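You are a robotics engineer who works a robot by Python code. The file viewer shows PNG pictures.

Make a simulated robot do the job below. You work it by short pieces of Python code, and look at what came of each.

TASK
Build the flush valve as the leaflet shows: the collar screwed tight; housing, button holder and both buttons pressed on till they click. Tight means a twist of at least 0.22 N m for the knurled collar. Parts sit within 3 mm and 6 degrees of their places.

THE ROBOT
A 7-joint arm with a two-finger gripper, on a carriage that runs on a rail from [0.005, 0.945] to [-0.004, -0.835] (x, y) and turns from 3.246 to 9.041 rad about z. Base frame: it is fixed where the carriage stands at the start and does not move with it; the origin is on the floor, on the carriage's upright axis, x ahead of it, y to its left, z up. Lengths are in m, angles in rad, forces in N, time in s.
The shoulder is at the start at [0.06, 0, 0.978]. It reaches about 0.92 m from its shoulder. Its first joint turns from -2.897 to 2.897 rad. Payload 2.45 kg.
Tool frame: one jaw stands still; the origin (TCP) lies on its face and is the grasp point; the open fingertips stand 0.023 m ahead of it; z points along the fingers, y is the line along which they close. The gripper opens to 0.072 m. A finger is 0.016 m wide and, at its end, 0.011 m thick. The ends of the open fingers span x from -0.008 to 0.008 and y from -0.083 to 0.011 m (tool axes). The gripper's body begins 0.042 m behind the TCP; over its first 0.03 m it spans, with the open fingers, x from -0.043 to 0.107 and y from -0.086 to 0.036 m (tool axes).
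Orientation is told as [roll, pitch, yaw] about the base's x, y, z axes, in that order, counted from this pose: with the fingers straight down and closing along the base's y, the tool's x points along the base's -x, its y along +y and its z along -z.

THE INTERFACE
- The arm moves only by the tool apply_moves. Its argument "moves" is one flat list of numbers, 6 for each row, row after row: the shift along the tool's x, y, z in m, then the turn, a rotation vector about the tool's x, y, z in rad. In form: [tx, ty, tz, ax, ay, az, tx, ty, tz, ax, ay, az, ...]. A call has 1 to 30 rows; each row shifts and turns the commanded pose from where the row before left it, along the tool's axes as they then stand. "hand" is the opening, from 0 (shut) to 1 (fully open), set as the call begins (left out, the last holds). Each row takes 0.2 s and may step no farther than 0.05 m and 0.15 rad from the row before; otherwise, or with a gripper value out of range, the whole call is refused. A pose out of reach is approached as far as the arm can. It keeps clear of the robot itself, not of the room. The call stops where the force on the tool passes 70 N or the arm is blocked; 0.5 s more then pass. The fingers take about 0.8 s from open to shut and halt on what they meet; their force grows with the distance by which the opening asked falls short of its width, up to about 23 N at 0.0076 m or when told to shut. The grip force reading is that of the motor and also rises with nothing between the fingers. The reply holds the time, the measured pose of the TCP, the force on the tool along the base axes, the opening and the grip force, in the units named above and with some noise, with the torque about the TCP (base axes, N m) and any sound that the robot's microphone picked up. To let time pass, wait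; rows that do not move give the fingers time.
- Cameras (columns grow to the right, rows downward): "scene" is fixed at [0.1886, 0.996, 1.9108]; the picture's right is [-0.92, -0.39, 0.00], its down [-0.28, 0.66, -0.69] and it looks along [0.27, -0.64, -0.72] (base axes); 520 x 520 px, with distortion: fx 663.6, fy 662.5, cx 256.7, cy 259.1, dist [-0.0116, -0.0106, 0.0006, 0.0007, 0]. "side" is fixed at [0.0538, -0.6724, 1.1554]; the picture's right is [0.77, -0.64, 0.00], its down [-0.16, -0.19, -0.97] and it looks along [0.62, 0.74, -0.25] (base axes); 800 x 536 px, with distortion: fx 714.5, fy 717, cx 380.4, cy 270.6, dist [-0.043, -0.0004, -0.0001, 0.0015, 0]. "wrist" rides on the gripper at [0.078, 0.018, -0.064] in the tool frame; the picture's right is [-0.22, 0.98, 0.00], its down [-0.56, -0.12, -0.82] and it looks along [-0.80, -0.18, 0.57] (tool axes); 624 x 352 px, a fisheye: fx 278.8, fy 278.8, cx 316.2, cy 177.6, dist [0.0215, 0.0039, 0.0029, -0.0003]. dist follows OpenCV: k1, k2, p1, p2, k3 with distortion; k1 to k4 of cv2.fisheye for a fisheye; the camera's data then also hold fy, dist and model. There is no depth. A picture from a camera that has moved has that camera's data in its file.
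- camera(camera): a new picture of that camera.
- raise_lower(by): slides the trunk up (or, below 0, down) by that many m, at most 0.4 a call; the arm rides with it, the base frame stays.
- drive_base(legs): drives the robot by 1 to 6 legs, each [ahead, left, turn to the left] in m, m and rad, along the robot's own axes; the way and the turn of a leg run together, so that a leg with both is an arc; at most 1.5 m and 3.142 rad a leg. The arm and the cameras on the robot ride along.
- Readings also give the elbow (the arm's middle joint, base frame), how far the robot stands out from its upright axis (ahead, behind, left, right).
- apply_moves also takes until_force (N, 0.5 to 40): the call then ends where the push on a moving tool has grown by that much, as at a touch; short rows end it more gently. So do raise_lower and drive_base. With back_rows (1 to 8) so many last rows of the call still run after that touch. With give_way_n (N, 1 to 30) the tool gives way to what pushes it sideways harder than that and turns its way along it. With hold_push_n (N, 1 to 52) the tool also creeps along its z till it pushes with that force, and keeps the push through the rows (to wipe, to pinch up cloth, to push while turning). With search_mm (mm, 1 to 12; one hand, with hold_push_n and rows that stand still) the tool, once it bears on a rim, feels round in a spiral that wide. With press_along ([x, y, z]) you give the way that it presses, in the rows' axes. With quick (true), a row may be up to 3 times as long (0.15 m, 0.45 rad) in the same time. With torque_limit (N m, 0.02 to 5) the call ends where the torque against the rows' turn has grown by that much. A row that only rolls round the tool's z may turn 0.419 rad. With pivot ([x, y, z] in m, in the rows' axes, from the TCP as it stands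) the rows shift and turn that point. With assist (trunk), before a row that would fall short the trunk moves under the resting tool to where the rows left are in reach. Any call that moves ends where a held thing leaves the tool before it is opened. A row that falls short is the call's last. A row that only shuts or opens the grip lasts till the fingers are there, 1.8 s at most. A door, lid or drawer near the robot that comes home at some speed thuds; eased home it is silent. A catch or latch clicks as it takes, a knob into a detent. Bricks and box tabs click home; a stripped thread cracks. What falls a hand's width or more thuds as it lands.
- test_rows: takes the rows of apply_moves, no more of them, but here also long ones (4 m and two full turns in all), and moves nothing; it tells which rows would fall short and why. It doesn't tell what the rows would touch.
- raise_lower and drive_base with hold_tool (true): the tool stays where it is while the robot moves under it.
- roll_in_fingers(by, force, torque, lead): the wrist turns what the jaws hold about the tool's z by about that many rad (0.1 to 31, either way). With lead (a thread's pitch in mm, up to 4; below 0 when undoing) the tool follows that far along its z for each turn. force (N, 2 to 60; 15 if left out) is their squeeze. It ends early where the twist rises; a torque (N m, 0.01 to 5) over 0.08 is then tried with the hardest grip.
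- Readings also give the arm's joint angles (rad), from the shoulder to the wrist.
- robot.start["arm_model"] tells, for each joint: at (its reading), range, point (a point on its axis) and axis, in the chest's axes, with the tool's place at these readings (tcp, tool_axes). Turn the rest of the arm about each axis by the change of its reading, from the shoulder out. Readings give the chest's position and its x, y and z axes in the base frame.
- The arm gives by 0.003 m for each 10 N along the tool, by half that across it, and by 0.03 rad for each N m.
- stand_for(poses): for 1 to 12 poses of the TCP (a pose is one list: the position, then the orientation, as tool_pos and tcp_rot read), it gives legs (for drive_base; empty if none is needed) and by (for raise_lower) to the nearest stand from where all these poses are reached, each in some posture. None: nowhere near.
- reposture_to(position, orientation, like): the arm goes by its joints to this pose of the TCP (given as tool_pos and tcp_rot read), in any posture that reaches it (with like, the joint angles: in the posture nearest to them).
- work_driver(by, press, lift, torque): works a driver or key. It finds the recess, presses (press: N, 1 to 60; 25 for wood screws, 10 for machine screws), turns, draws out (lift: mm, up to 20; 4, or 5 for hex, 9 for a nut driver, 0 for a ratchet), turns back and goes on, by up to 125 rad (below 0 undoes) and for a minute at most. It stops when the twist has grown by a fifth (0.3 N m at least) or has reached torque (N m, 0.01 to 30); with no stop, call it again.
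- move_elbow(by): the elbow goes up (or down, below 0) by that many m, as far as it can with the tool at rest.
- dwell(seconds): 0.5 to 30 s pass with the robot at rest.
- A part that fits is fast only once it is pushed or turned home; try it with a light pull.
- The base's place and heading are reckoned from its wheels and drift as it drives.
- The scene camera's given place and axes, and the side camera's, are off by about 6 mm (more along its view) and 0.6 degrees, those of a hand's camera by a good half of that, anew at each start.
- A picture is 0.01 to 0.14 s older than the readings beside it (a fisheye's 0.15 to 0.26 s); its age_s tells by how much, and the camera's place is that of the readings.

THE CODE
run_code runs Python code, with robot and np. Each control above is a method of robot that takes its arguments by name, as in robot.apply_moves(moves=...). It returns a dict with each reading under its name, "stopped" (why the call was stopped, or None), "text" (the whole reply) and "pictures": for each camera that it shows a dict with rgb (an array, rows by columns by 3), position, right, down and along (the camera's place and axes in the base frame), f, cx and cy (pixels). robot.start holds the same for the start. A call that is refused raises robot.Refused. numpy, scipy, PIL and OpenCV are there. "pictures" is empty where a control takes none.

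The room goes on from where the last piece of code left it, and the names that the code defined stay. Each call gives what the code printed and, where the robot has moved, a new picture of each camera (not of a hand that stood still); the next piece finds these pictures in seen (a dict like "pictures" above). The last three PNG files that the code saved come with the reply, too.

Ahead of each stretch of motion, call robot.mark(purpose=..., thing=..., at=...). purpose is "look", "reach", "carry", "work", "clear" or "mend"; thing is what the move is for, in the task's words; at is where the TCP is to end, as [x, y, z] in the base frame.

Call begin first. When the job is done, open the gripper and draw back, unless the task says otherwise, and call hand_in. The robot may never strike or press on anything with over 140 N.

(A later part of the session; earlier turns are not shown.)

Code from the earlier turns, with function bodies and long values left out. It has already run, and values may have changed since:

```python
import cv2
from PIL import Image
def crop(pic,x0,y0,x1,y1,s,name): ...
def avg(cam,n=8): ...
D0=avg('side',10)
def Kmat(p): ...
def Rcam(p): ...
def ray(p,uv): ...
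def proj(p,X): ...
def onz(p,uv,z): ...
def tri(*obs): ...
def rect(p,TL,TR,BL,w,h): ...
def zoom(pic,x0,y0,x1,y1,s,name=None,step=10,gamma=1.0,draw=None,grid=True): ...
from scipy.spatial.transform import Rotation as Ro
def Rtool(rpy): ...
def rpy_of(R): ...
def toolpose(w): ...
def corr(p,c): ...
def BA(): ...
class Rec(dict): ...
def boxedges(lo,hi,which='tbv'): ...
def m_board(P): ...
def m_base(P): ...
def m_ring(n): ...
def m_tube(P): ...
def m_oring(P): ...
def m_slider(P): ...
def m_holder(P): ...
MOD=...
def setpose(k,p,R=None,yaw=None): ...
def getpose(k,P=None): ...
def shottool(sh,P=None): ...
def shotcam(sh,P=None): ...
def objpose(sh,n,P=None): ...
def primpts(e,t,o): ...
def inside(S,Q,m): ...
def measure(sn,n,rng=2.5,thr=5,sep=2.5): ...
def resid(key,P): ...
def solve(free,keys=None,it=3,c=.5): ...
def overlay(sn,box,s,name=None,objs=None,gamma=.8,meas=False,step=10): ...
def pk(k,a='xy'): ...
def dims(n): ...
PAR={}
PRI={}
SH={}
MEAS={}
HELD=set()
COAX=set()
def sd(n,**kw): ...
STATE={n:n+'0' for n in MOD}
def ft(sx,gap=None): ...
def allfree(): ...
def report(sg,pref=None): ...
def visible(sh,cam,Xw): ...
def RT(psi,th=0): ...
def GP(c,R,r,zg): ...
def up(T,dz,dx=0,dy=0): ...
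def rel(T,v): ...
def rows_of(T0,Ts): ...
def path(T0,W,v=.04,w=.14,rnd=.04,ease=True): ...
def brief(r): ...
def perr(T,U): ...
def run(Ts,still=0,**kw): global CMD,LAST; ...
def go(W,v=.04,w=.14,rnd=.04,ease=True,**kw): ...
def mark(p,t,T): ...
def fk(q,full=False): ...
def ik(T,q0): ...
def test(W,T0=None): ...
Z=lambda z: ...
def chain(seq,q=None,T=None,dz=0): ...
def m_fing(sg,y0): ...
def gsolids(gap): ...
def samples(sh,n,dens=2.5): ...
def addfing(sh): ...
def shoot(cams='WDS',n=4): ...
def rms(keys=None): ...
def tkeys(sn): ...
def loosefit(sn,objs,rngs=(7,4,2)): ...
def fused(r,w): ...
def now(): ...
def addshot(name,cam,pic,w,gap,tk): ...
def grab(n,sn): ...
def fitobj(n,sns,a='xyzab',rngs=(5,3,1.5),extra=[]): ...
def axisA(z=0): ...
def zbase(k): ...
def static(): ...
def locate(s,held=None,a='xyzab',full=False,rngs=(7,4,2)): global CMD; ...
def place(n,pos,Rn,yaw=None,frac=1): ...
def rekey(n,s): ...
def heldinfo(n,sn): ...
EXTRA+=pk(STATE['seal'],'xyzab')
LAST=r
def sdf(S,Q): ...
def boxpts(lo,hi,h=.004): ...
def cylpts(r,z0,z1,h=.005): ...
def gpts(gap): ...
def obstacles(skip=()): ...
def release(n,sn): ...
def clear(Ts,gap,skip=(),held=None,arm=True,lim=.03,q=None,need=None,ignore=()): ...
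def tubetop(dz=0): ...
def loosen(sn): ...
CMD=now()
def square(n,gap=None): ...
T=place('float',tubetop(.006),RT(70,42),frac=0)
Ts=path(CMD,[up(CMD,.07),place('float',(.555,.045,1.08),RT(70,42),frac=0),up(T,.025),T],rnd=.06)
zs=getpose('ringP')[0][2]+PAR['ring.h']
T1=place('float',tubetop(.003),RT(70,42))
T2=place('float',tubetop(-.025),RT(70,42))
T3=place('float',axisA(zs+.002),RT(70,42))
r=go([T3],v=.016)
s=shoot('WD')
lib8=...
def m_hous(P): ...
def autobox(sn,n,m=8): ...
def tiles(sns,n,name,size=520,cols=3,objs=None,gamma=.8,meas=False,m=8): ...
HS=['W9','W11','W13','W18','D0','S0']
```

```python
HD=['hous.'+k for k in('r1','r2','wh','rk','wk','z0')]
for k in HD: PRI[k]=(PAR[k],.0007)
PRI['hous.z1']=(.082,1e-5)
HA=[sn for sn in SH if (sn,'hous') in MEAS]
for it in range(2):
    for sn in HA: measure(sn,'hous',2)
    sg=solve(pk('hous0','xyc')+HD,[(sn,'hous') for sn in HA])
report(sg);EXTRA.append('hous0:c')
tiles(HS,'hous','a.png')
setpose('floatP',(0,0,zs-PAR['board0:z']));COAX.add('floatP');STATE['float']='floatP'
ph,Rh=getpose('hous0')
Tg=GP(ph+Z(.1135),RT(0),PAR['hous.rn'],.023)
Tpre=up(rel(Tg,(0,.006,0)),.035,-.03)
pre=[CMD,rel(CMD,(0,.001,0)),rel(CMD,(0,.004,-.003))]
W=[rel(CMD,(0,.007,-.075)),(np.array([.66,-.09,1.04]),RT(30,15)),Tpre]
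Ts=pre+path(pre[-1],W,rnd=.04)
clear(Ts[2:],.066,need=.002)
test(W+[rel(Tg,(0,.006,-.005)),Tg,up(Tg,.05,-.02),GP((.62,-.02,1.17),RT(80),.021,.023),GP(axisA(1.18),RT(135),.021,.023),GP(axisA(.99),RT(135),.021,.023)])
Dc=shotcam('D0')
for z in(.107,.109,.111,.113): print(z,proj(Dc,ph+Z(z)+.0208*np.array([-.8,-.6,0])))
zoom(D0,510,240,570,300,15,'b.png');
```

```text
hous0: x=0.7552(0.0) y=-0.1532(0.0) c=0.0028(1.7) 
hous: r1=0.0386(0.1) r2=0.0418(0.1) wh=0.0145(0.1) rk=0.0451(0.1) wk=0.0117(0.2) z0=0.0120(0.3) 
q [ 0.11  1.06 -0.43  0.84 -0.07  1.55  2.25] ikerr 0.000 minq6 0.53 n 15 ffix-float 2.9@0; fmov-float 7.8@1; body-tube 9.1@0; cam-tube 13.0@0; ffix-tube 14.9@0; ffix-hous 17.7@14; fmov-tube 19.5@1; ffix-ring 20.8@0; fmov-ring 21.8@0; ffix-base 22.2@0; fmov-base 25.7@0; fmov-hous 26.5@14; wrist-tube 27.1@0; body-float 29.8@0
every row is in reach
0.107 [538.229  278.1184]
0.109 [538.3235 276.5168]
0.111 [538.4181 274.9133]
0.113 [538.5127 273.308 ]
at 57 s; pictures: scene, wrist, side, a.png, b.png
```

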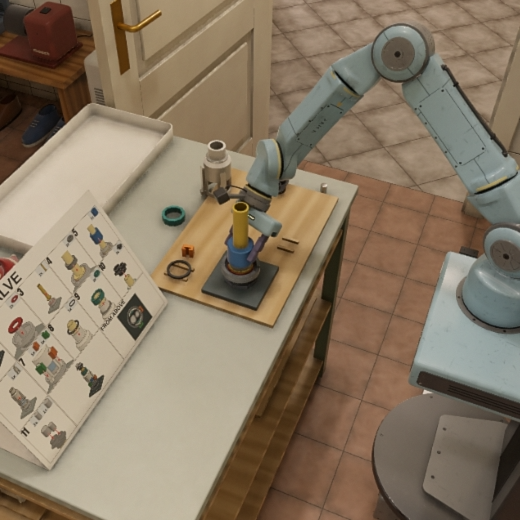

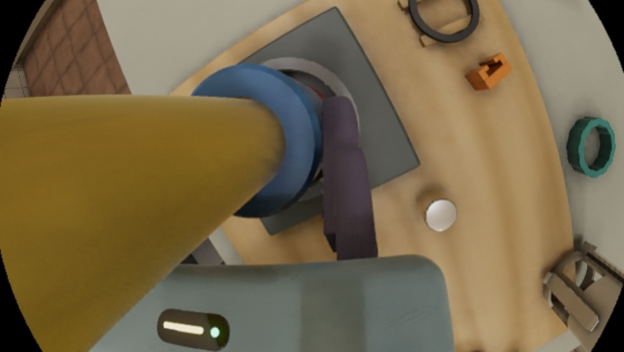

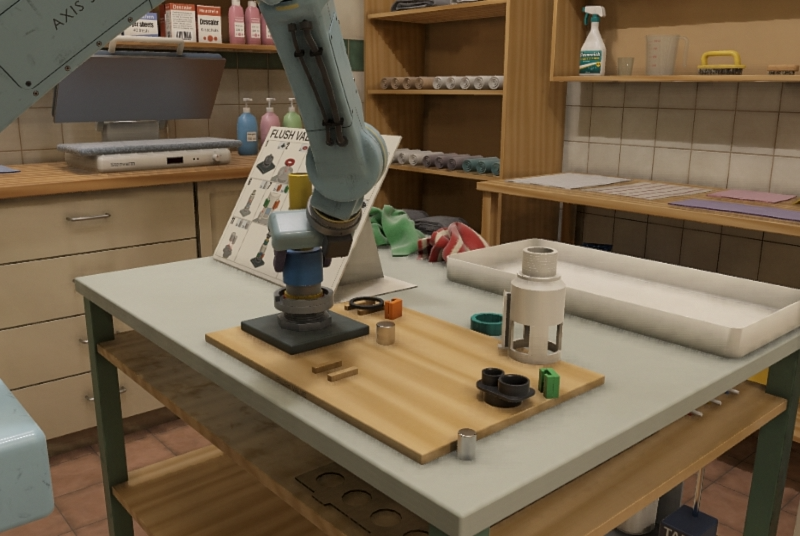

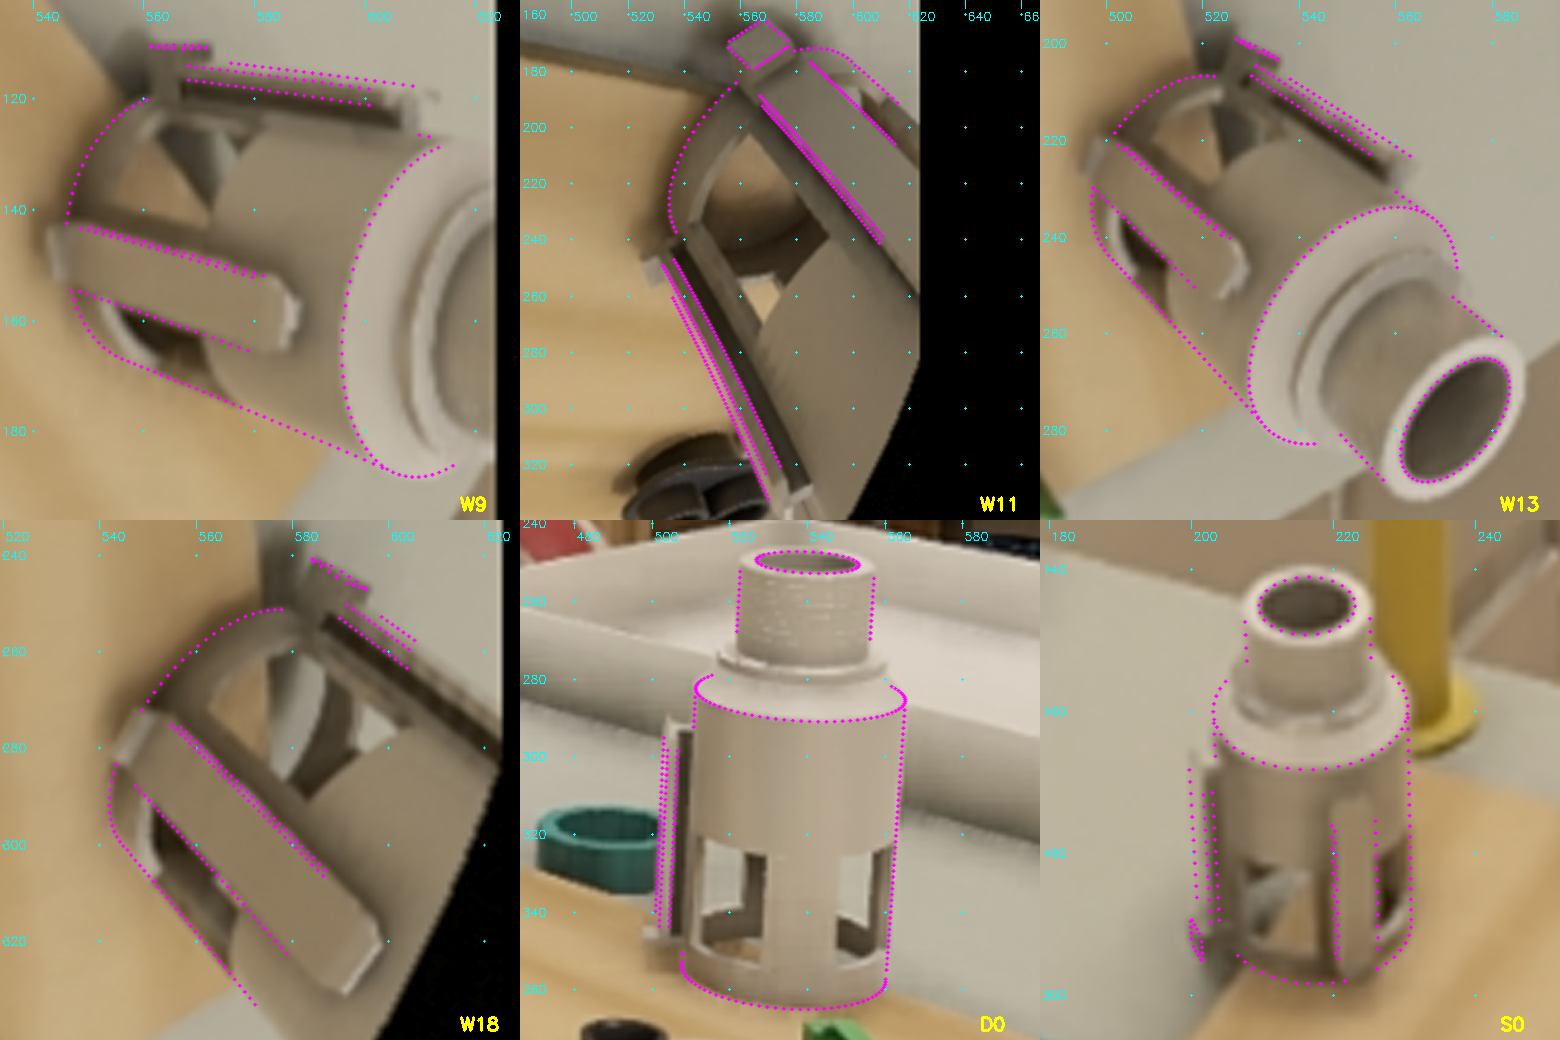

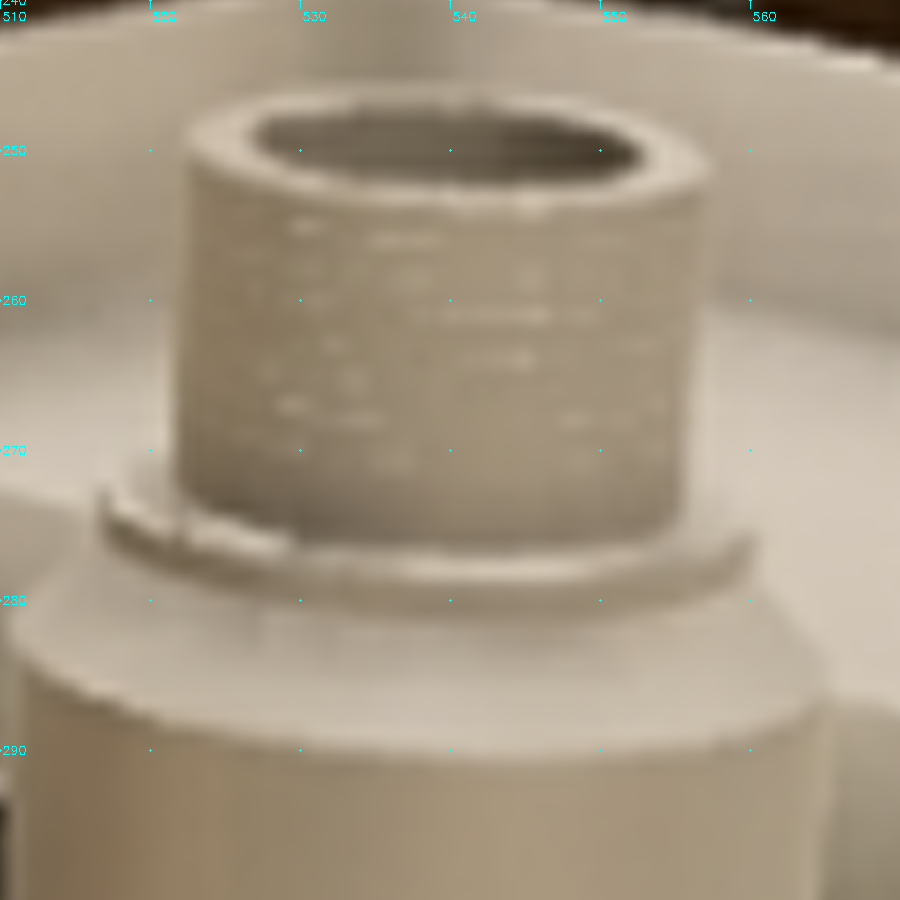

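```python
PAR['hous.hl']=.109
Tg=GP(ph+Z(.112),RT(0),PAR['hous.rn'],.023)
mark('clear','blue float',Ts[4])
r=run(Ts[:5],hand=.068/.072)
mark('reach','housing',Tg)
r=run(Ts[5:],still=2)
s=shoot();locate(s,full=True)
fitobj('float',s[1:],a='xyz',rngs=(2,1.5));print(zs)
overlay(s[0],(0,0,624,352),2.5,'a.png',step=20);
```

```text
| time_s: 58.7 ; tool_pos: [0.5947, 0.0566, 0.9833] ; tcp_rot: [0.028, 0.724, -1.903] ; wrist_force: [0.5, -0.4, 0.8] ; moment: [0.02, 0.03, 0.03] ; finger_gap: 0.0676 ; grasp_force: 0.1 ; joint angles: [0.473, 0.719, 0.503, 1.881, 0.627, 0.627, 0.965] ; joints allow a turn about the tool's z of: [2.443, -5.411]
  err mm/mrad [-1.46  0.07  0.07] [-1.9 -0.4 -0.7] stopped: None
| time_s: 61.7 ; tool_pos: [0.7228, -0.1779, 1.0014] ; tcp_rot: [-0.006, 0.002, 3.142] ; wrist_force: [-0.4, 0.4, 0.7] ; mean force: [0.43, -0.37, -0.1] ; moment: [0.02, 0.0, 0.01] ; finger_gap: 0.0676 ; grasp_force: 0.1 ; joint angles: [0.101, 1.059, -0.449, 0.852, -0.045, 1.548, 2.238] ; joints allow a turn about the tool's z of: [1.745, -5.585]
  err mm/mrad [-2.36  1.6  -1.04] [ 6.6 -1.   0.2] stopped: None
['W19', 'D19', 'S19']
loose [ 1.54 -0.54  0.12 -3.44  4.08  3.56]

wrist: 0=-0.0032(0.1) 1=0.0003(0.3) 2=0.0068(0.2) 3=-0.0034(0.5) 4=0.0017(0.6) 5=-0.0099(0.6) f=-0.0011(0.3) 
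board0: x=0.6197(0.2) y=-0.0283(0.2) z=0.8313(0.4) c=0.0023(0.7) 
base0: x=0.5803(0.2) y=0.1070(0.2) z=0.0020(0.1) c=-0.0031(0.9) 
t19: 0=0.0012(0.3) 1=-0.0005(0.2) 2=0.0000(0.2) 3=-0.0030(0.6) 4=0.0032(0.7) 5=0.0031(0.6) 
W19 board 0.16/135, base 0.17/115, tube 1.25/14, hous 0.48/119, oring 0.22/70, green 0.12/33, orange 0.16/23, holder 0.21/24, seal 0.82/6, ring 0.79/8, float 0.52/22, bigb 0.39/29, smallb 0.22/24
D19 ffix 0.44/19
vision-cmd [-1.19  1.09 -1.02] [3.6 2.2 3.2]
floatP [0.58   0.1073 0.9044] axis [0. 0. 1.] x [1. 0. 0.] sd [0.18 0.25 0.16]
D19 float 0.19/68
S19 float 0.12/43
0.9053510637564598
at 62 s; pictures: scene, wrist, side, a.png
```

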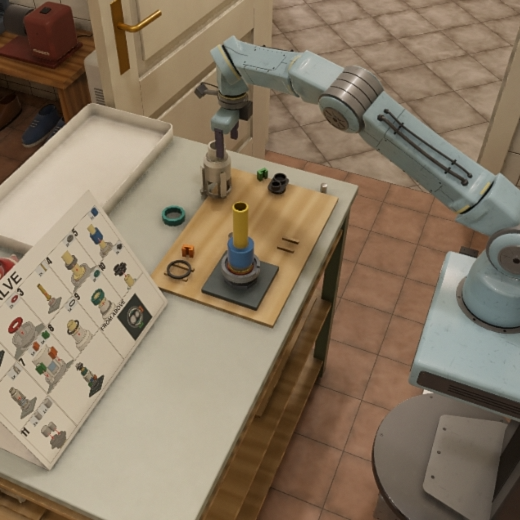

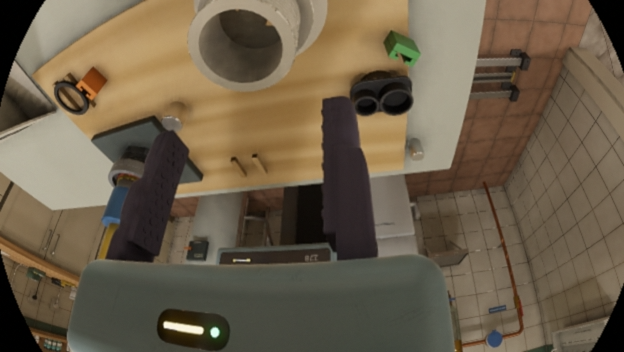

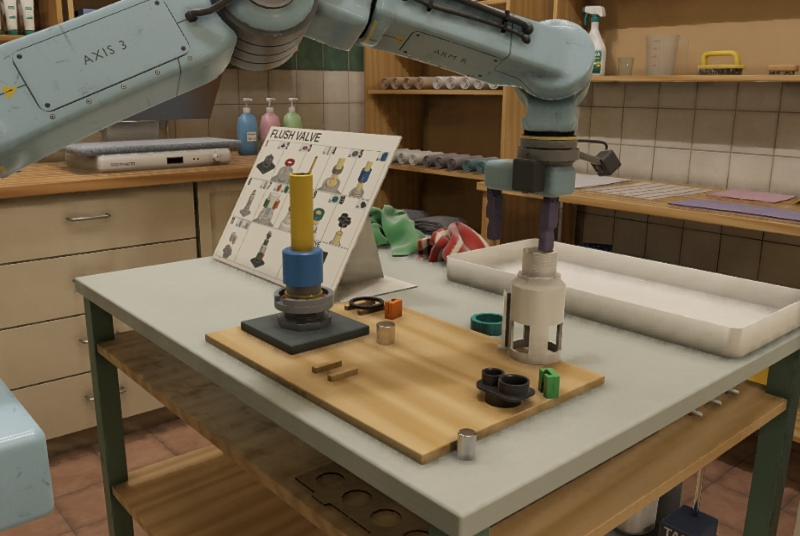

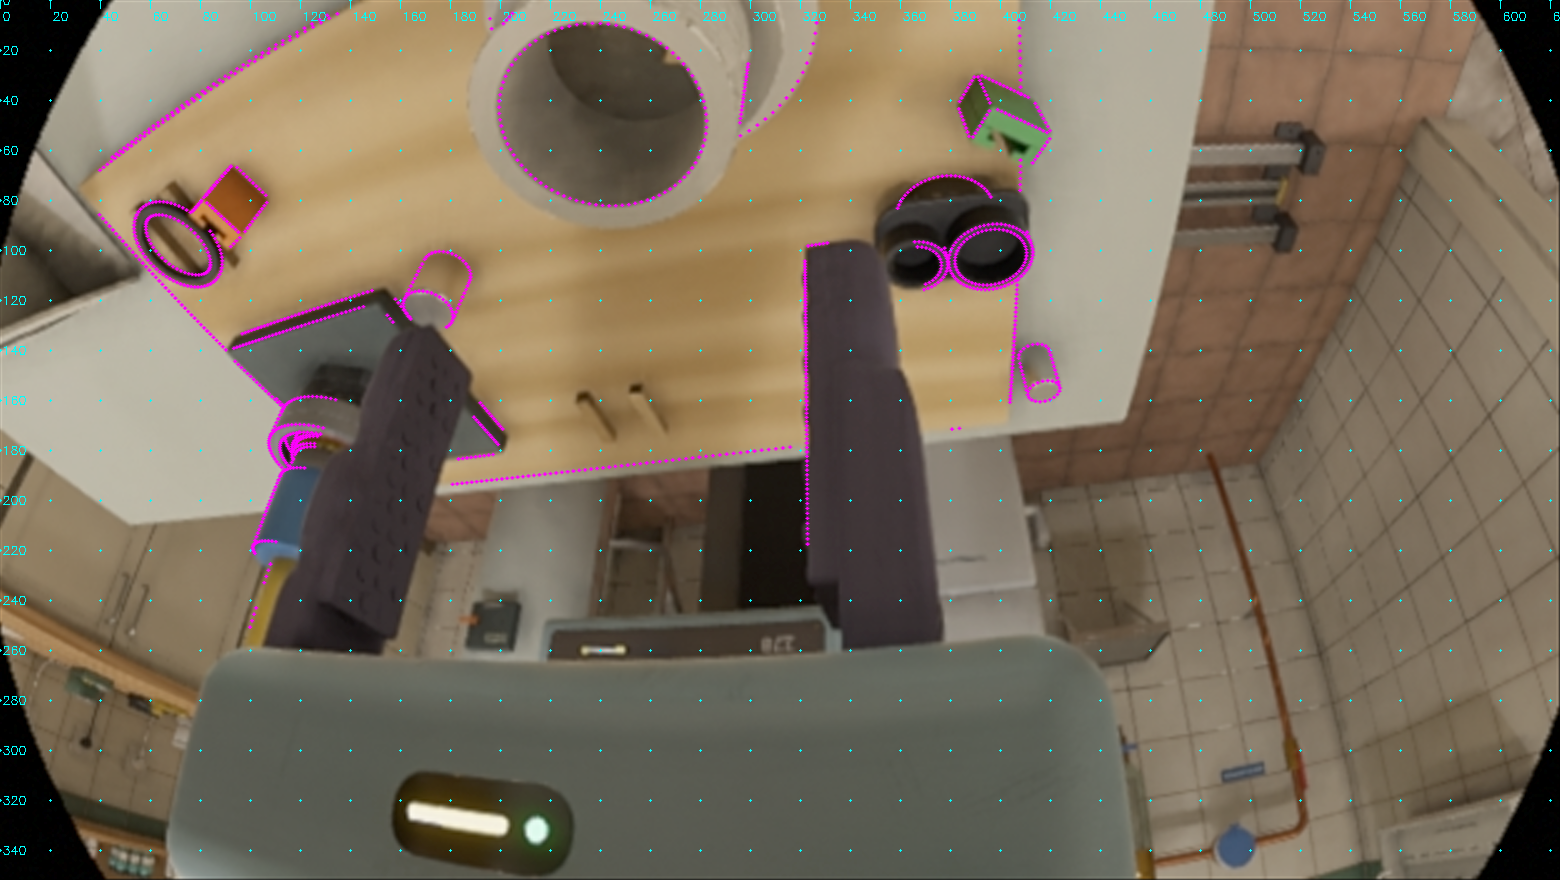

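```python
ph,Rh=getpose('hous0');print(ph,PAR['hous.rn'],PAR['hous.h'])
Tg=GP(ph+Z(.112),RT(0),PAR['hous.rn'],.023)
Ts=path(CMD,[rel(Tg,(-.002,.005,-.006)),rel(Tg,(0,.001,0))],v=.018,rnd=.005)
clear(Ts,.056,need=0)
r=run(Ts,hand=.056/.072)
r=run([CMD,rel(Tg,(0,-.0003,0))],still=3,hand=0)
s=shoot();grab('hous',s[0]);rekey('hous',s);locate(s,'hous',a='xyzabc')
overlay(s[0],(0,0,624,352),2.5,'a.png',step=20);tiles(s[1:],'hous','b.png',size=780,cols=2)
```

```text
[ 0.755  -0.1533  0.8313] 0.02078381955094985 0.13766769864238573
q [ 0.13  1.22 -0.45  0.59 -0.07  1.66  2.26] ikerr 0.000 minq6 1.57 n 5 ffix-hous 1.0@4; fmov-hous 8.5@4
| time_s: 62.9 ; tool_pos: [0.757, -0.1756, 0.9672] ; tcp_rot: [0.004, 0.004, 3.141] ; wrist_force: [0.5, -0.2, 0.0] ; moment: [0.05, 0.02, -0.01] ; finger_gap: 0.0556 ; grasp_force: 0.0 ; joint angles: [0.136, 1.229, -0.452, 0.571, -0.073, 1.665, 2.262] ; joints allow a turn about the tool's z of: [0.873, -5.411]
  err mm/mrad [ 1.33 -0.45  1.17] [-3.  -3.4 -0.4] stopped: None
| time_s: 64.5 ; tool_pos: [0.7568, -0.1749, 0.9686] ; tcp_rot: [-0.001, 0.004, -3.143] ; wrist_force: [-0.2, -1.4, 1.7] ; mean force: [-0.32, -0.85, 2.31] ; moment: [0.01, 0.02, 0.0] ; finger_gap: 0.04 ; grasp_force: 22.9 ; joint angles: [0.134, 1.229, -0.452, 0.571, -0.072, 1.667, 2.262] ; joints allow a turn about the tool's z of: [0.873, -5.585]
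  err mm/mrad [ 1.3  -0.73  1.66] [ 0.4 -3.2 -0.5] stopped: None
['W20', 'D20', 'S20']
loose [ 0.46  0.3  -0.12 -1.3   0.82  0.6 ]
housH20 [-0.0025 -0.0193  0.1364] axis [ 0.0098 -0.0073 -0.9999] x [ 0.7136 -0.7005  0.0121] sd [ 0.15  0.11  0.1   1.67  1.07 10.03]
W20 hous 0.27/184
D20 hous 0.41/107
S20 hous 0.26/49

t20: 0=0.0004(0.1) 1=0.0003(0.1) 2=-0.0001(0.1) 3=-0.0014(0.4) 4=0.0005(0.7) 5=0.0007(0.4) 
W20 board 0.18/214, base 0.10/94, tube 0.44/21, oring 0.26/68, green 0.25/39, orange 0.25/22, holder 0.17/19, seal 0.32/8, ring 0.20/14, float 0.78/22, collar 0.37/88, bigb 0.38/10, smallb 0.17/25, hous 0.26/184
D20 ffix 0.09/17, hous 0.39/107
S20 hous 0.26/49
vision-cmd [ 1.71 -0.39  1.58] [-1.  -2.7  0.1]
held vs axis [ 174.27 -262.08  831.5 ] [0.0069 0.0083 0.9999] yaw 44.57526126628253
at 65 s; pictures: scene, wrist, side, a.png, b.png
```

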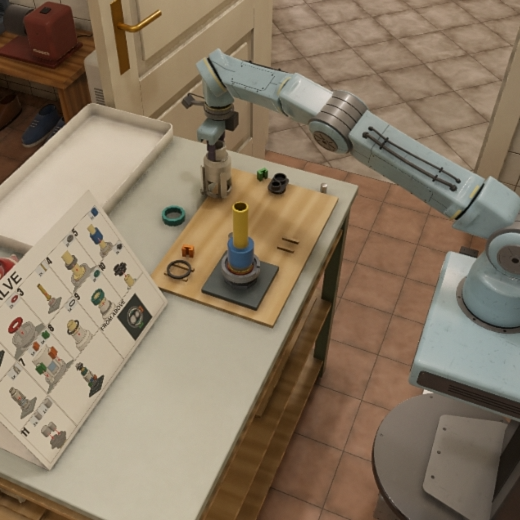

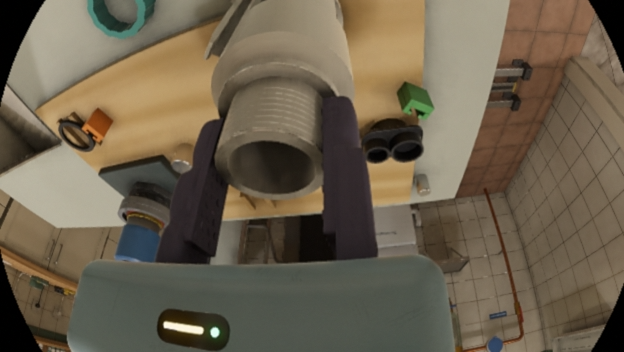

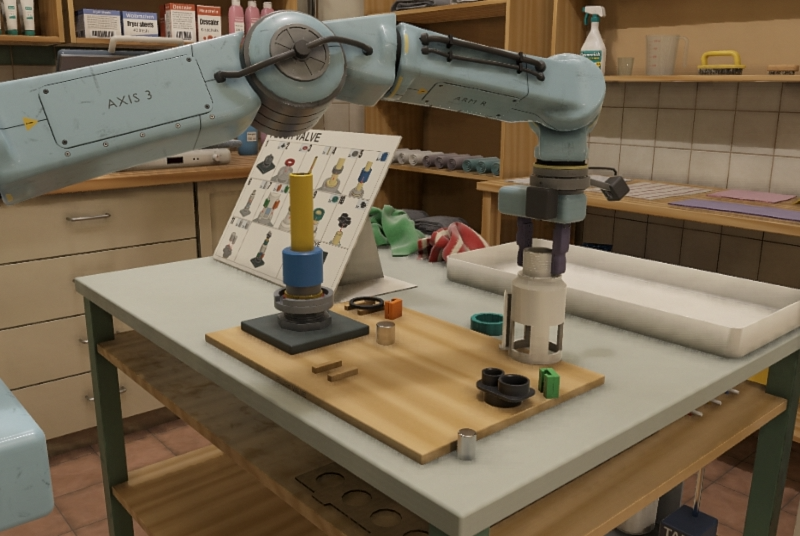

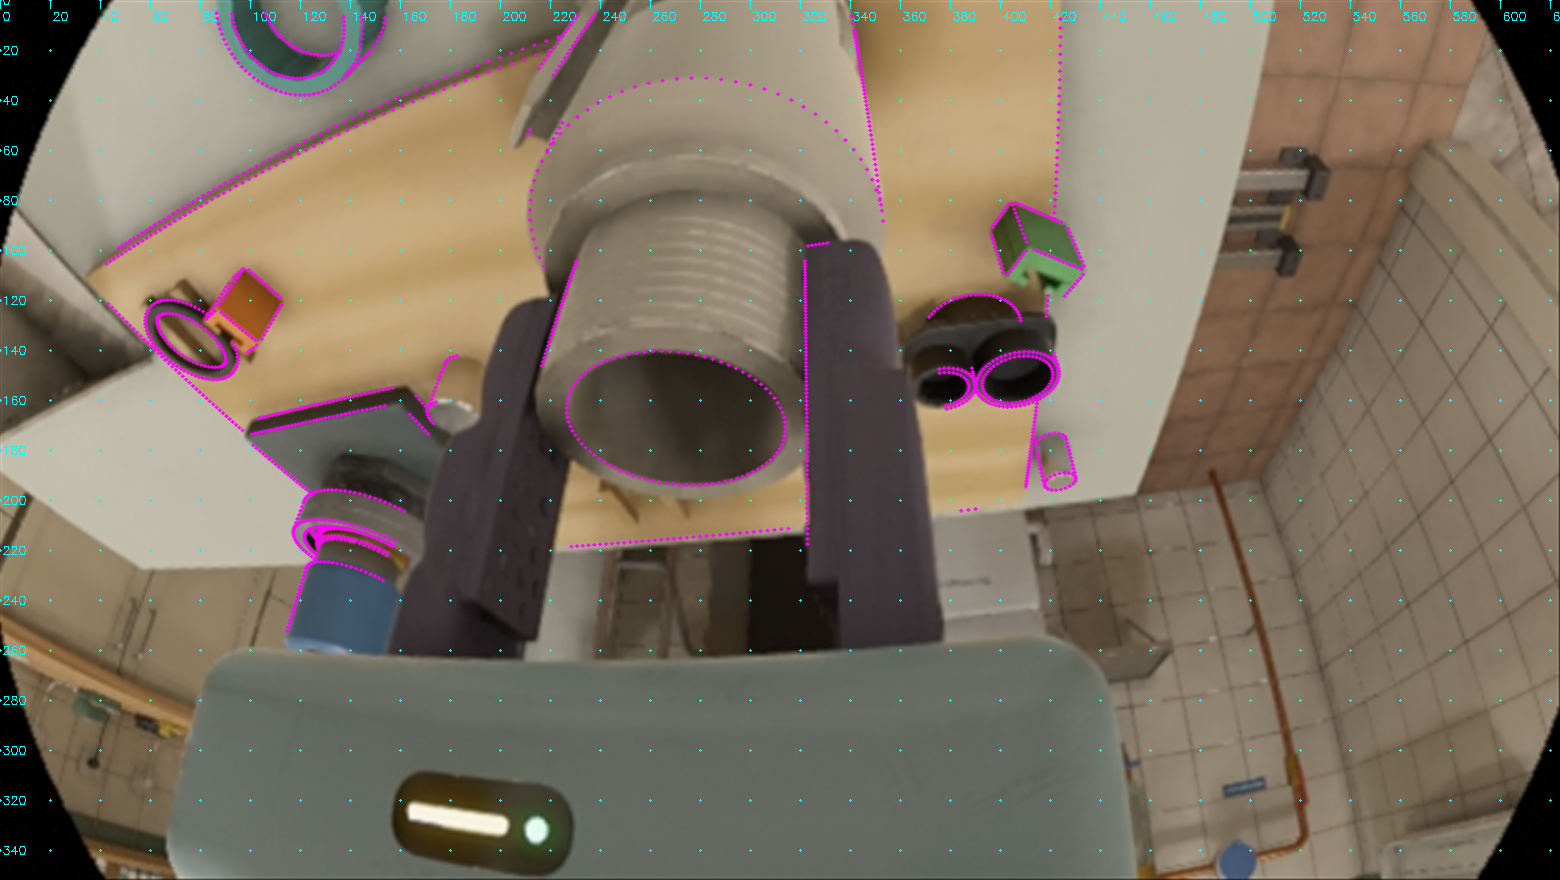

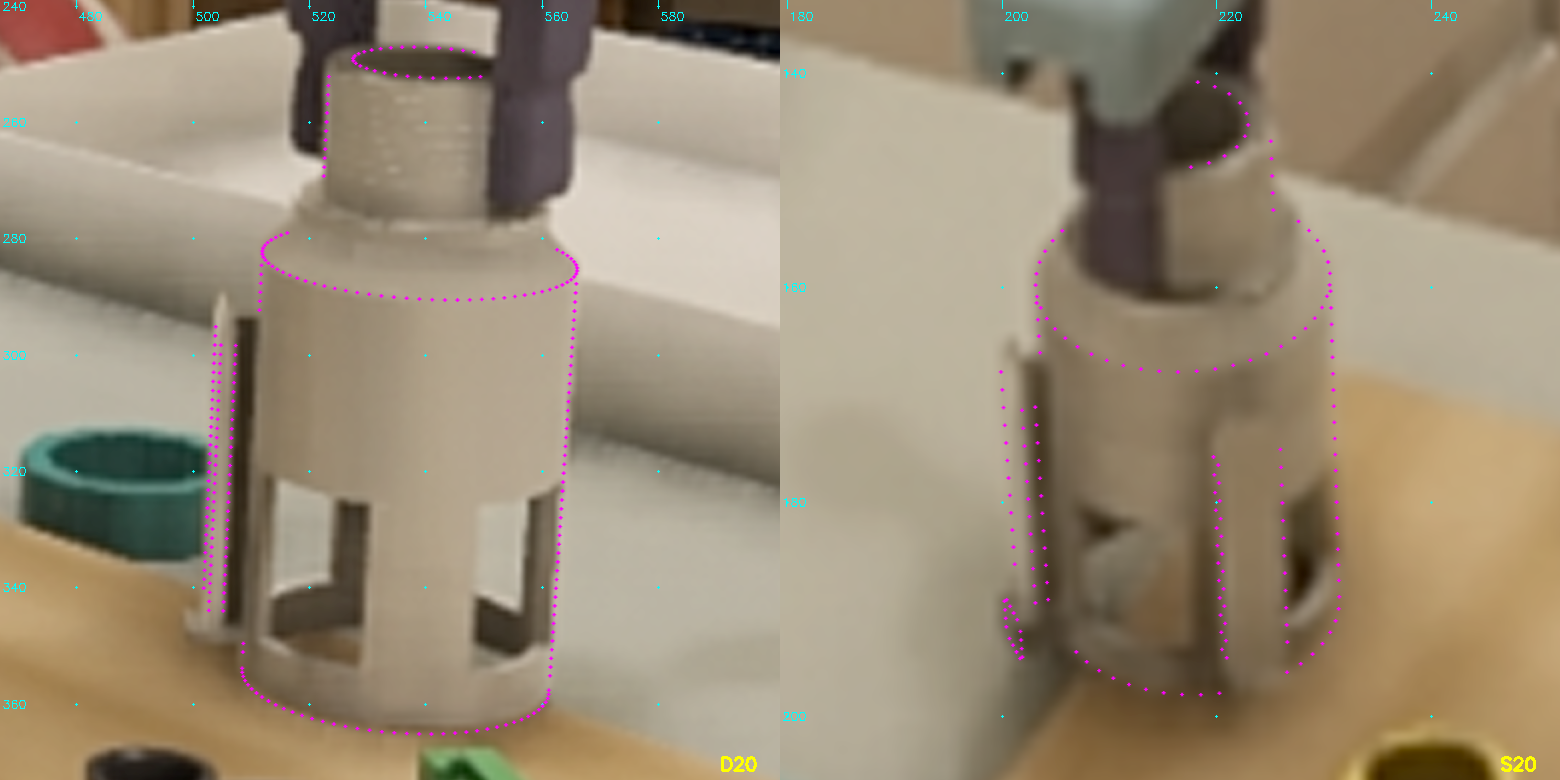

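```python
for sn,pts in(('W5',[(173.8,66.2),(166,98.2),(188.4,74.4),(179.4,100.4)]),('W3',[(203.4,30.4),(192.8,61.8),(215.2,38.6),(204.8,64)])):
    Q=onz(shotcam(sn),np.array(pts),zbase('hr'))-axisA();print(Q[:,:2].ravel(),np.degrees(np.arctan2(Q[:,1].mean(),Q[:,0].mean())))
YN=np.pi+PAR['base0:c']
T=place('hous',axisA(.964),RT(135),yaw=YN)
Ta=up(T,.125)
W=[up(CMD,.06,-.025,.005),place('hous',(.635,-.02,1.075),RT(85),frac=0),Ta,T]
Ts=path(CMD,W,rnd=.03)
k=[i for i,t in enumerate(Ts) if np.linalg.norm(t[0][:2]-T[0][:2])<.002][0]
q=clear(Ts[:k],.04,held='hous',need=.005,ignore=('held-board',))
clear(Ts[k:],.04,q=q,need=.005);print([np.round((t[0]-T[0])*1000) for t in Ts[k-3:]])
test(W)
```

```text
[-0.0394  0.0091 -0.0392 -0.0087 -0.0329  0.008  -0.0333 -0.007 ] 179.48142288387822
[-0.0395  0.0098 -0.0393 -0.0092 -0.0332  0.0083 -0.0333 -0.0074] 179.394661065365
q [-0.18  0.49  0.03  1.2  -0.55  1.76  0.53] ikerr 0.000 minq6 1.63 n 19 held-board 14.3@0; held-table 25.2@0
q [-0.18  0.55  0.06  1.5  -0.4   1.31  0.67] ikerr 0.000 minq6 1.31 n 5 ffix-tube 26.1@4; fmov-tube 26.3@4
[array([ 25., -58., 119.]), array([ 15., -36., 121.]), array([  6., -14., 123.]), array([  0.,  -1., 108.]), array([ 0.,  0., 71.]), array([ 0.,  0., 35.]), array([ 0.,  0., 12.]), array([0., 0., 0.])]
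every row is in reach
at 65 s; pictures: scene, wrist, side
```

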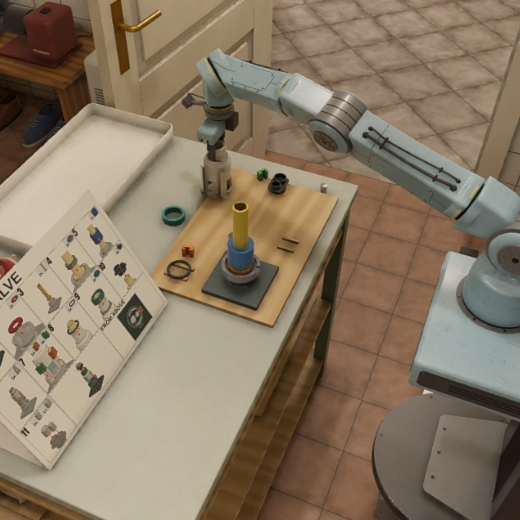

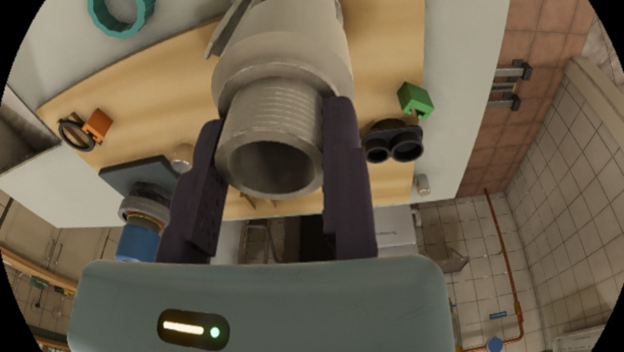

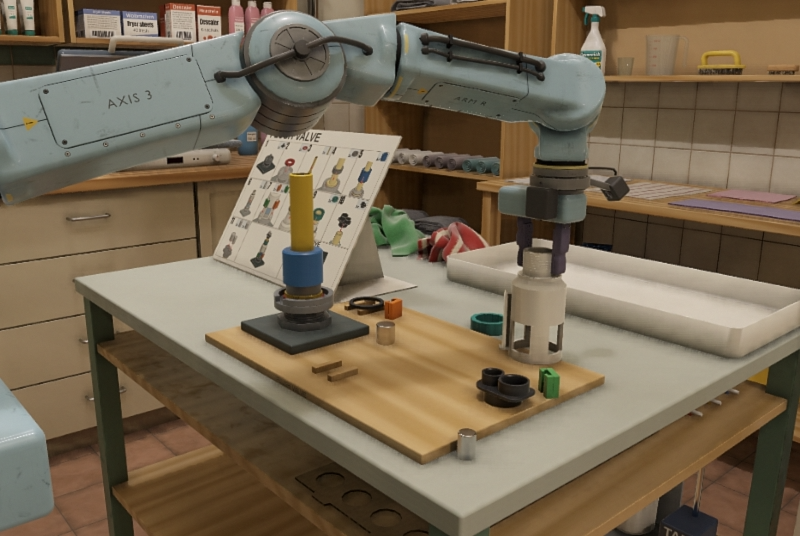

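```python
YN=np.radians(179.55)
T=place('hous',axisA(.964),RT(135),yaw=YN);Ta=up(T,.115)
Ts=path(CMD,[W[0],W[1],up(Ta,.004)],rnd=.08)+path(up(Ta,.004),[T],v=.022)
k=[i for i,t in enumerate(Ts) if np.linalg.norm(t[0][:2]-T[0][:2])<.002][0]
clear(Ts[:k+1],.04,held='hous',need=.008,ignore=('held-board',))
mark('carry','housing',up(T,zbase('hf')-.964))
r=run(Ts,still=2)
s=shoot();rekey('hous',s);locate(s,'hous',a='xyzabc',full=True)
overlay(s[0],(0,0,624,352),2.5,'a.png',step=20);tiles(s[1:],'hous','b.png',size=780,cols=2,objs=['hous','float'],m=25)
```

```text
q [-0.19  0.49  0.06  1.23 -0.55  1.73  0.5 ] ikerr 0.000 minq6 1.63 n 21 held-board 14.1@0; held-table 25.0@0; held-tube 28.5@17
| time_s: 68.2 ; tool_pos: [0.6305, 0.0417, 1.2128] ; tcp_rot: [0.001, -0.001, -1.302] ; wrist_force: [-0.1, 0.2, -1.0] ; moment: [0.02, -0.06, 0.01] ; finger_gap: 0.04 ; grasp_force: 22.3 ; joint angles: [-0.11, 0.55, -0.065, 1.14, -0.506, 1.747, 0.813] ; joints allow a turn about the tool's z of: [3.665, -4.014]
| time_s: 71.3 ; tool_pos: [0.592, 0.1223, 1.0996] ; tcp_rot: [-0.009, 0.008, -0.792] ; wrist_force: [0.3, -0.2, -0.9] ; mean force: [0.33, 0.04, -0.69] ; moment: [0.01, -0.03, 0.02] ; finger_gap: 0.04 ; grasp_force: 22.7 ; joint angles: [-0.185, 0.545, 0.059, 1.501, -0.398, 1.306, 0.677] ; joints allow a turn about the tool's z of: [4.189, -4.014]
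  err mm/mrad [-1.15 -0.43 -0.69] [-2.8 -0.5 -5.8] stopped: None
['W21', 'D21', 'S21']
loose [ 0.75 -0.77  1.72  2.6   0.56  1.77]
housH21 [-0.0024 -0.0192  0.1364] axis [ 0.0096 -0.0071 -0.9999] x [ 0.7351 -0.6778  0.0118] sd [0.15 0.15 0.09 1.75 1.07 6.16]
W21 hous 0.31/176
D21 hous 0.31/123
S21 hous 0.37/46

wrist: 0=-0.0032(0.1) 1=0.0004(0.3) 2=0.0068(0.2) 3=-0.0034(0.5) 4=0.0018(0.6) 5=-0.0099(0.6) f=-0.0011(0.3) 
board0: x=0.6197(0.2) y=-0.0283(0.2) z=0.8314(0.4) c=0.0022(0.7) 
base0: x=0.5803(0.2) y=0.1070(0.2) z=0.0020(0.1) c=-0.0034(0.9) 
t21: 0=0.0006(0.2) 1=-0.0005(0.3) 2=0.0011(0.3) 3=0.0013(0.8) 4=-0.0002(0.7) 5=0.0012(0.8) 
W21 board 0.20/101, base 0.10/9, oring 0.15/80, orange 0.13/23, collar 0.22/61, smallb 0.12/10, hous 0.24/176
D21 ffix 1.91/8, hous 0.28/123
S21 hous 0.22/46
vision-cmd [-0.51 -0.94  0.4 ] [-1.5 -0.7 -4.6]
held vs axis [ -0.57  -0.95 964.48] [0.0018 0.0004 1.    ] yaw 178.1536296562081
at 71 s; pictures: scene, wrist, side, a.png, b.png
```

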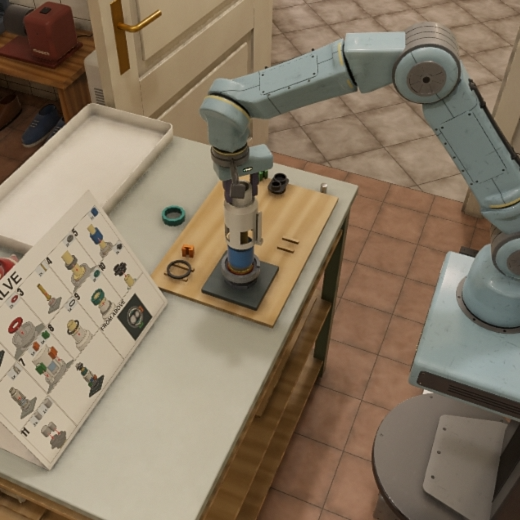

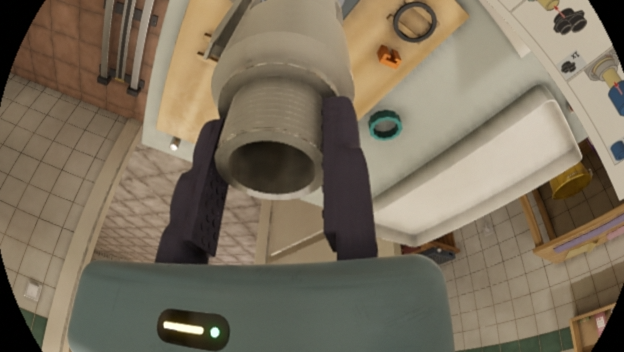

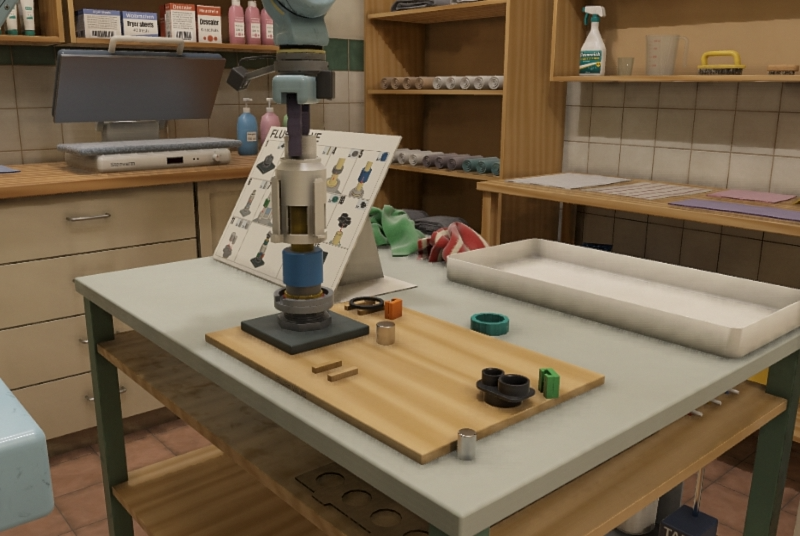

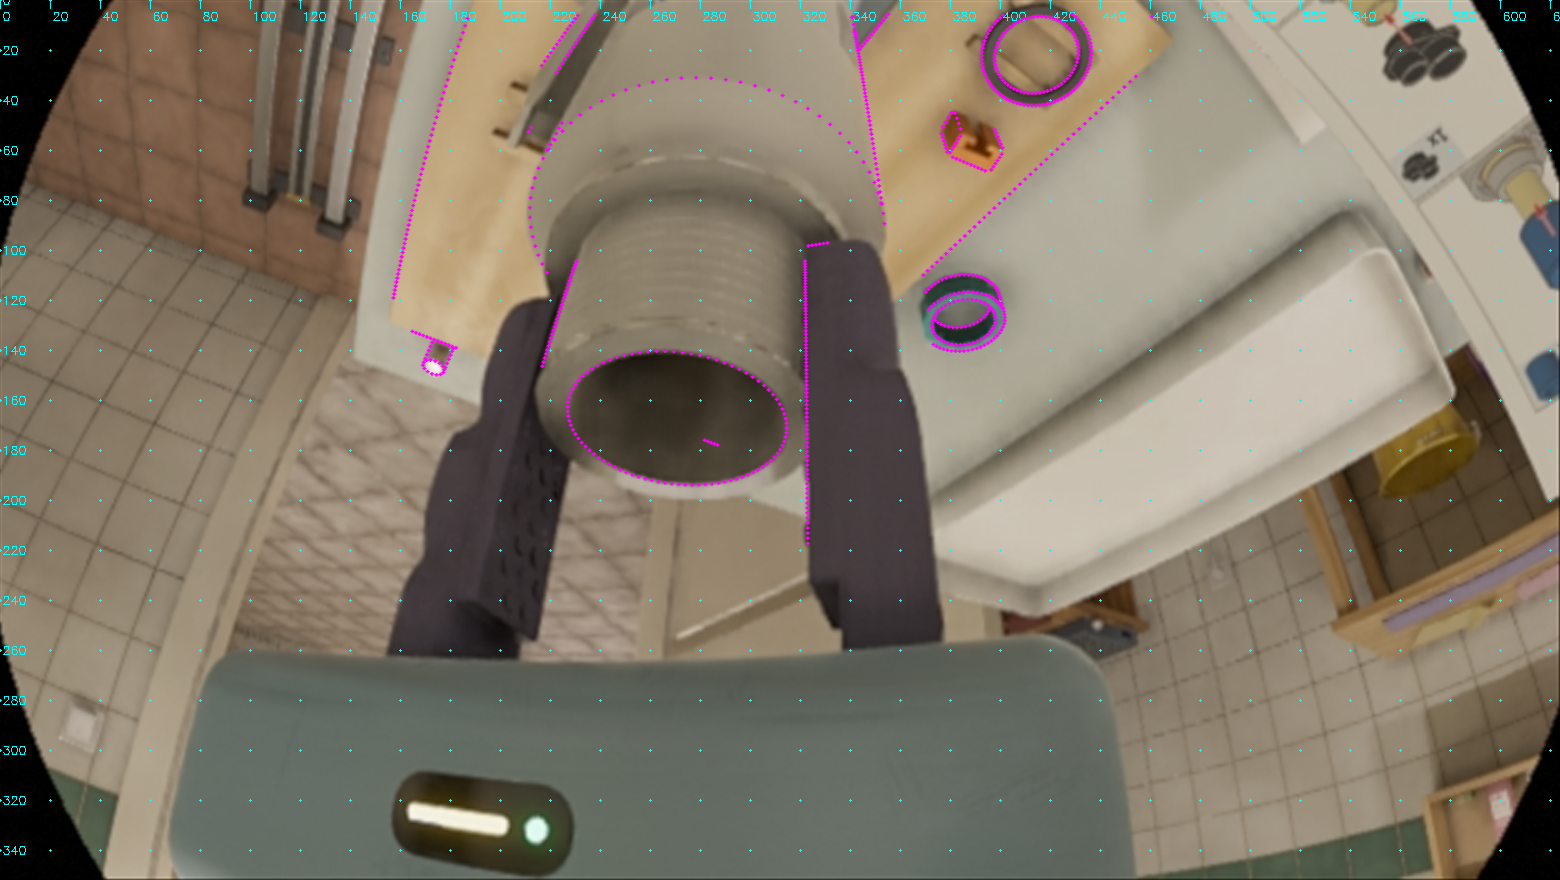

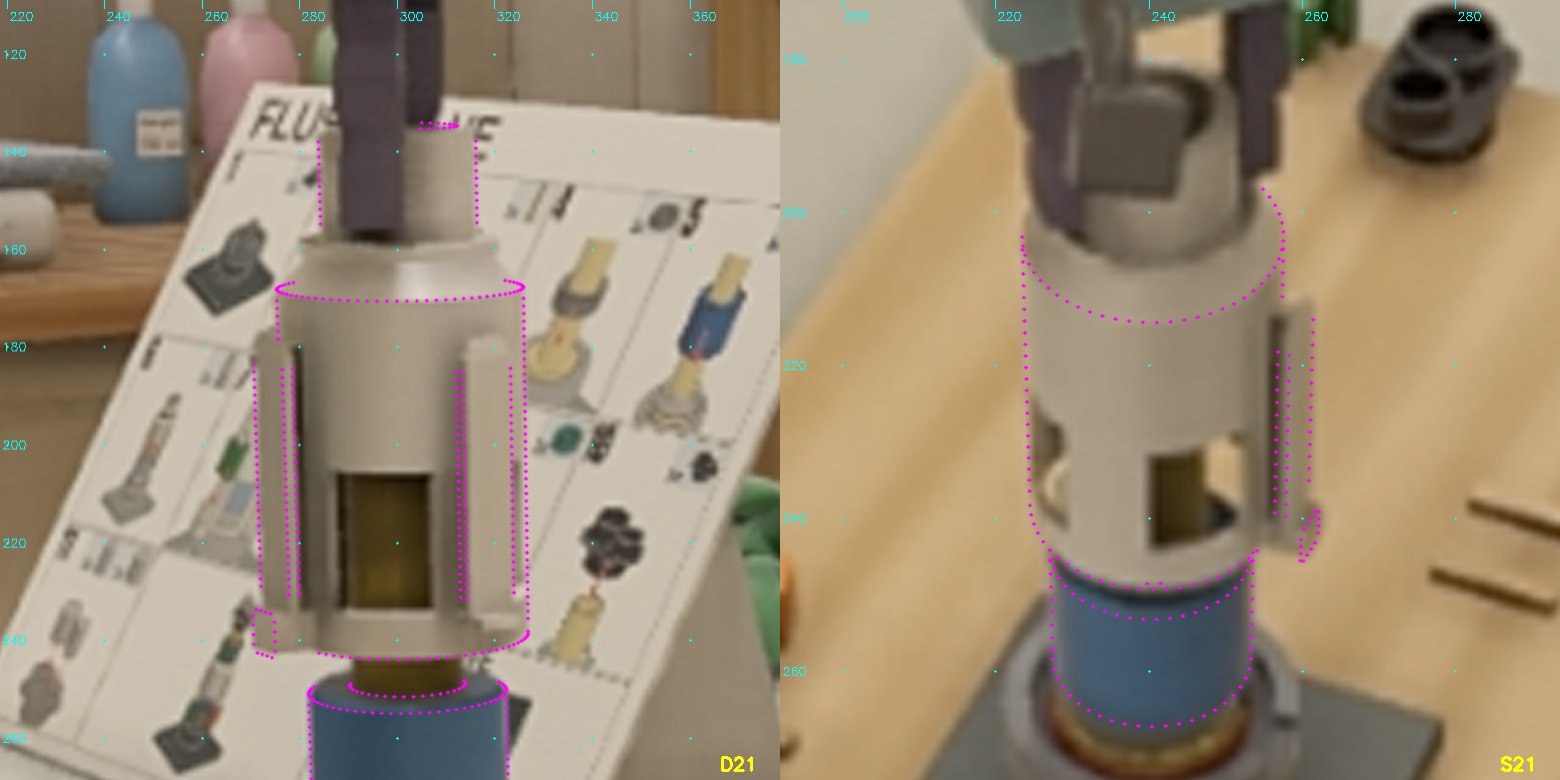

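```python
MEAS.pop((s[1],'ffix'),None)
Yc=np.radians(178.8)
T1=place('hous',axisA(.960),RT(135),yaw=Yc);T2=place('hous',axisA(zbase('hf')-.001),RT(135),yaw=Yc);print(zbase('hf'),zbase('hr'))
r=run([T1]+path(T1,[T2],v=.005,ease=False),until_force=7)
s=shoot();rekey('hous',s);locate(s,'hous',a='xyzabc')
overlay(s[0],(0,0,624,352),2.5,'a.png',step=20);tiles(s[1:],'hous','b.png',size=780,cols=2,objs=[],m=20)
```

```text
0.8822097322433704 0.8897816881553319
| time_s: 75.6 ; tool_pos: [0.5934, 0.1223, 1.0177] ; tcp_rot: [-0.006, 0.004, -0.777] ; wrist_force: [-2.5, -1.9, -0.6] ; moment: [0.0, -0.12, 0.04] ; finger_gap: 0.04 ; grasp_force: 23.0 ; joint angles: [-0.166, 0.637, 0.089, 1.609, -0.351, 1.059, 0.771] ; joints allow a turn about the tool's z of: [4.189, -4.189] ; heard: snap ; stopped in row 17: the force on the tool changed by as much as was asked; the commanded pose now lies on the row's line, as far along as the tool got
  err mm/mrad [ 0.04 -0.15  0.24] [-1.9 -2.8  1.6] stopped: stopped in row 17: the force on the tool changed by as much as was asked; the commanded pose now lies on the row's line, as far along as the tool got
['W22', 'D22', 'S22']
loose [-0.3   0.24  0.36  2.48 -0.91  1.5 ]
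housH22 [-0.0027 -0.0198  0.1363] axis [ 0.0109 -0.0029 -0.9999] x [ 0.7284 -0.6851  0.01  ] sd [0.15 0.15 0.14 1.84 1.07 8.51]
W22 hous 0.34/163
D22 hous 0.21/81
S22 hous 0.23/26

t22: 0=-0.0003(0.1) 1=0.0002(0.1) 2=0.0003(0.1) 3=0.0025(0.5) 4=-0.0008(0.3) 5=0.0016(0.5) 
W22 board 0.38/131, base 0.17/42, tube 0.18/53, oring 0.22/106, orange 0.14/26, collar 0.23/50, smallb 0.19/12, hous 0.34/163
D22 hous 0.19/81
S22 hous 0.23/26
vision-cmd [-0.27  0.16  0.32] [ 2.5 -0.8  1.6]
held vs axis [  0.34  -0.62 881.73] [-0.0039  0.0049  1.    ] yaw 178.636983072814
at 76 s; pictures: scene, wrist, side, a.png, b.png
```

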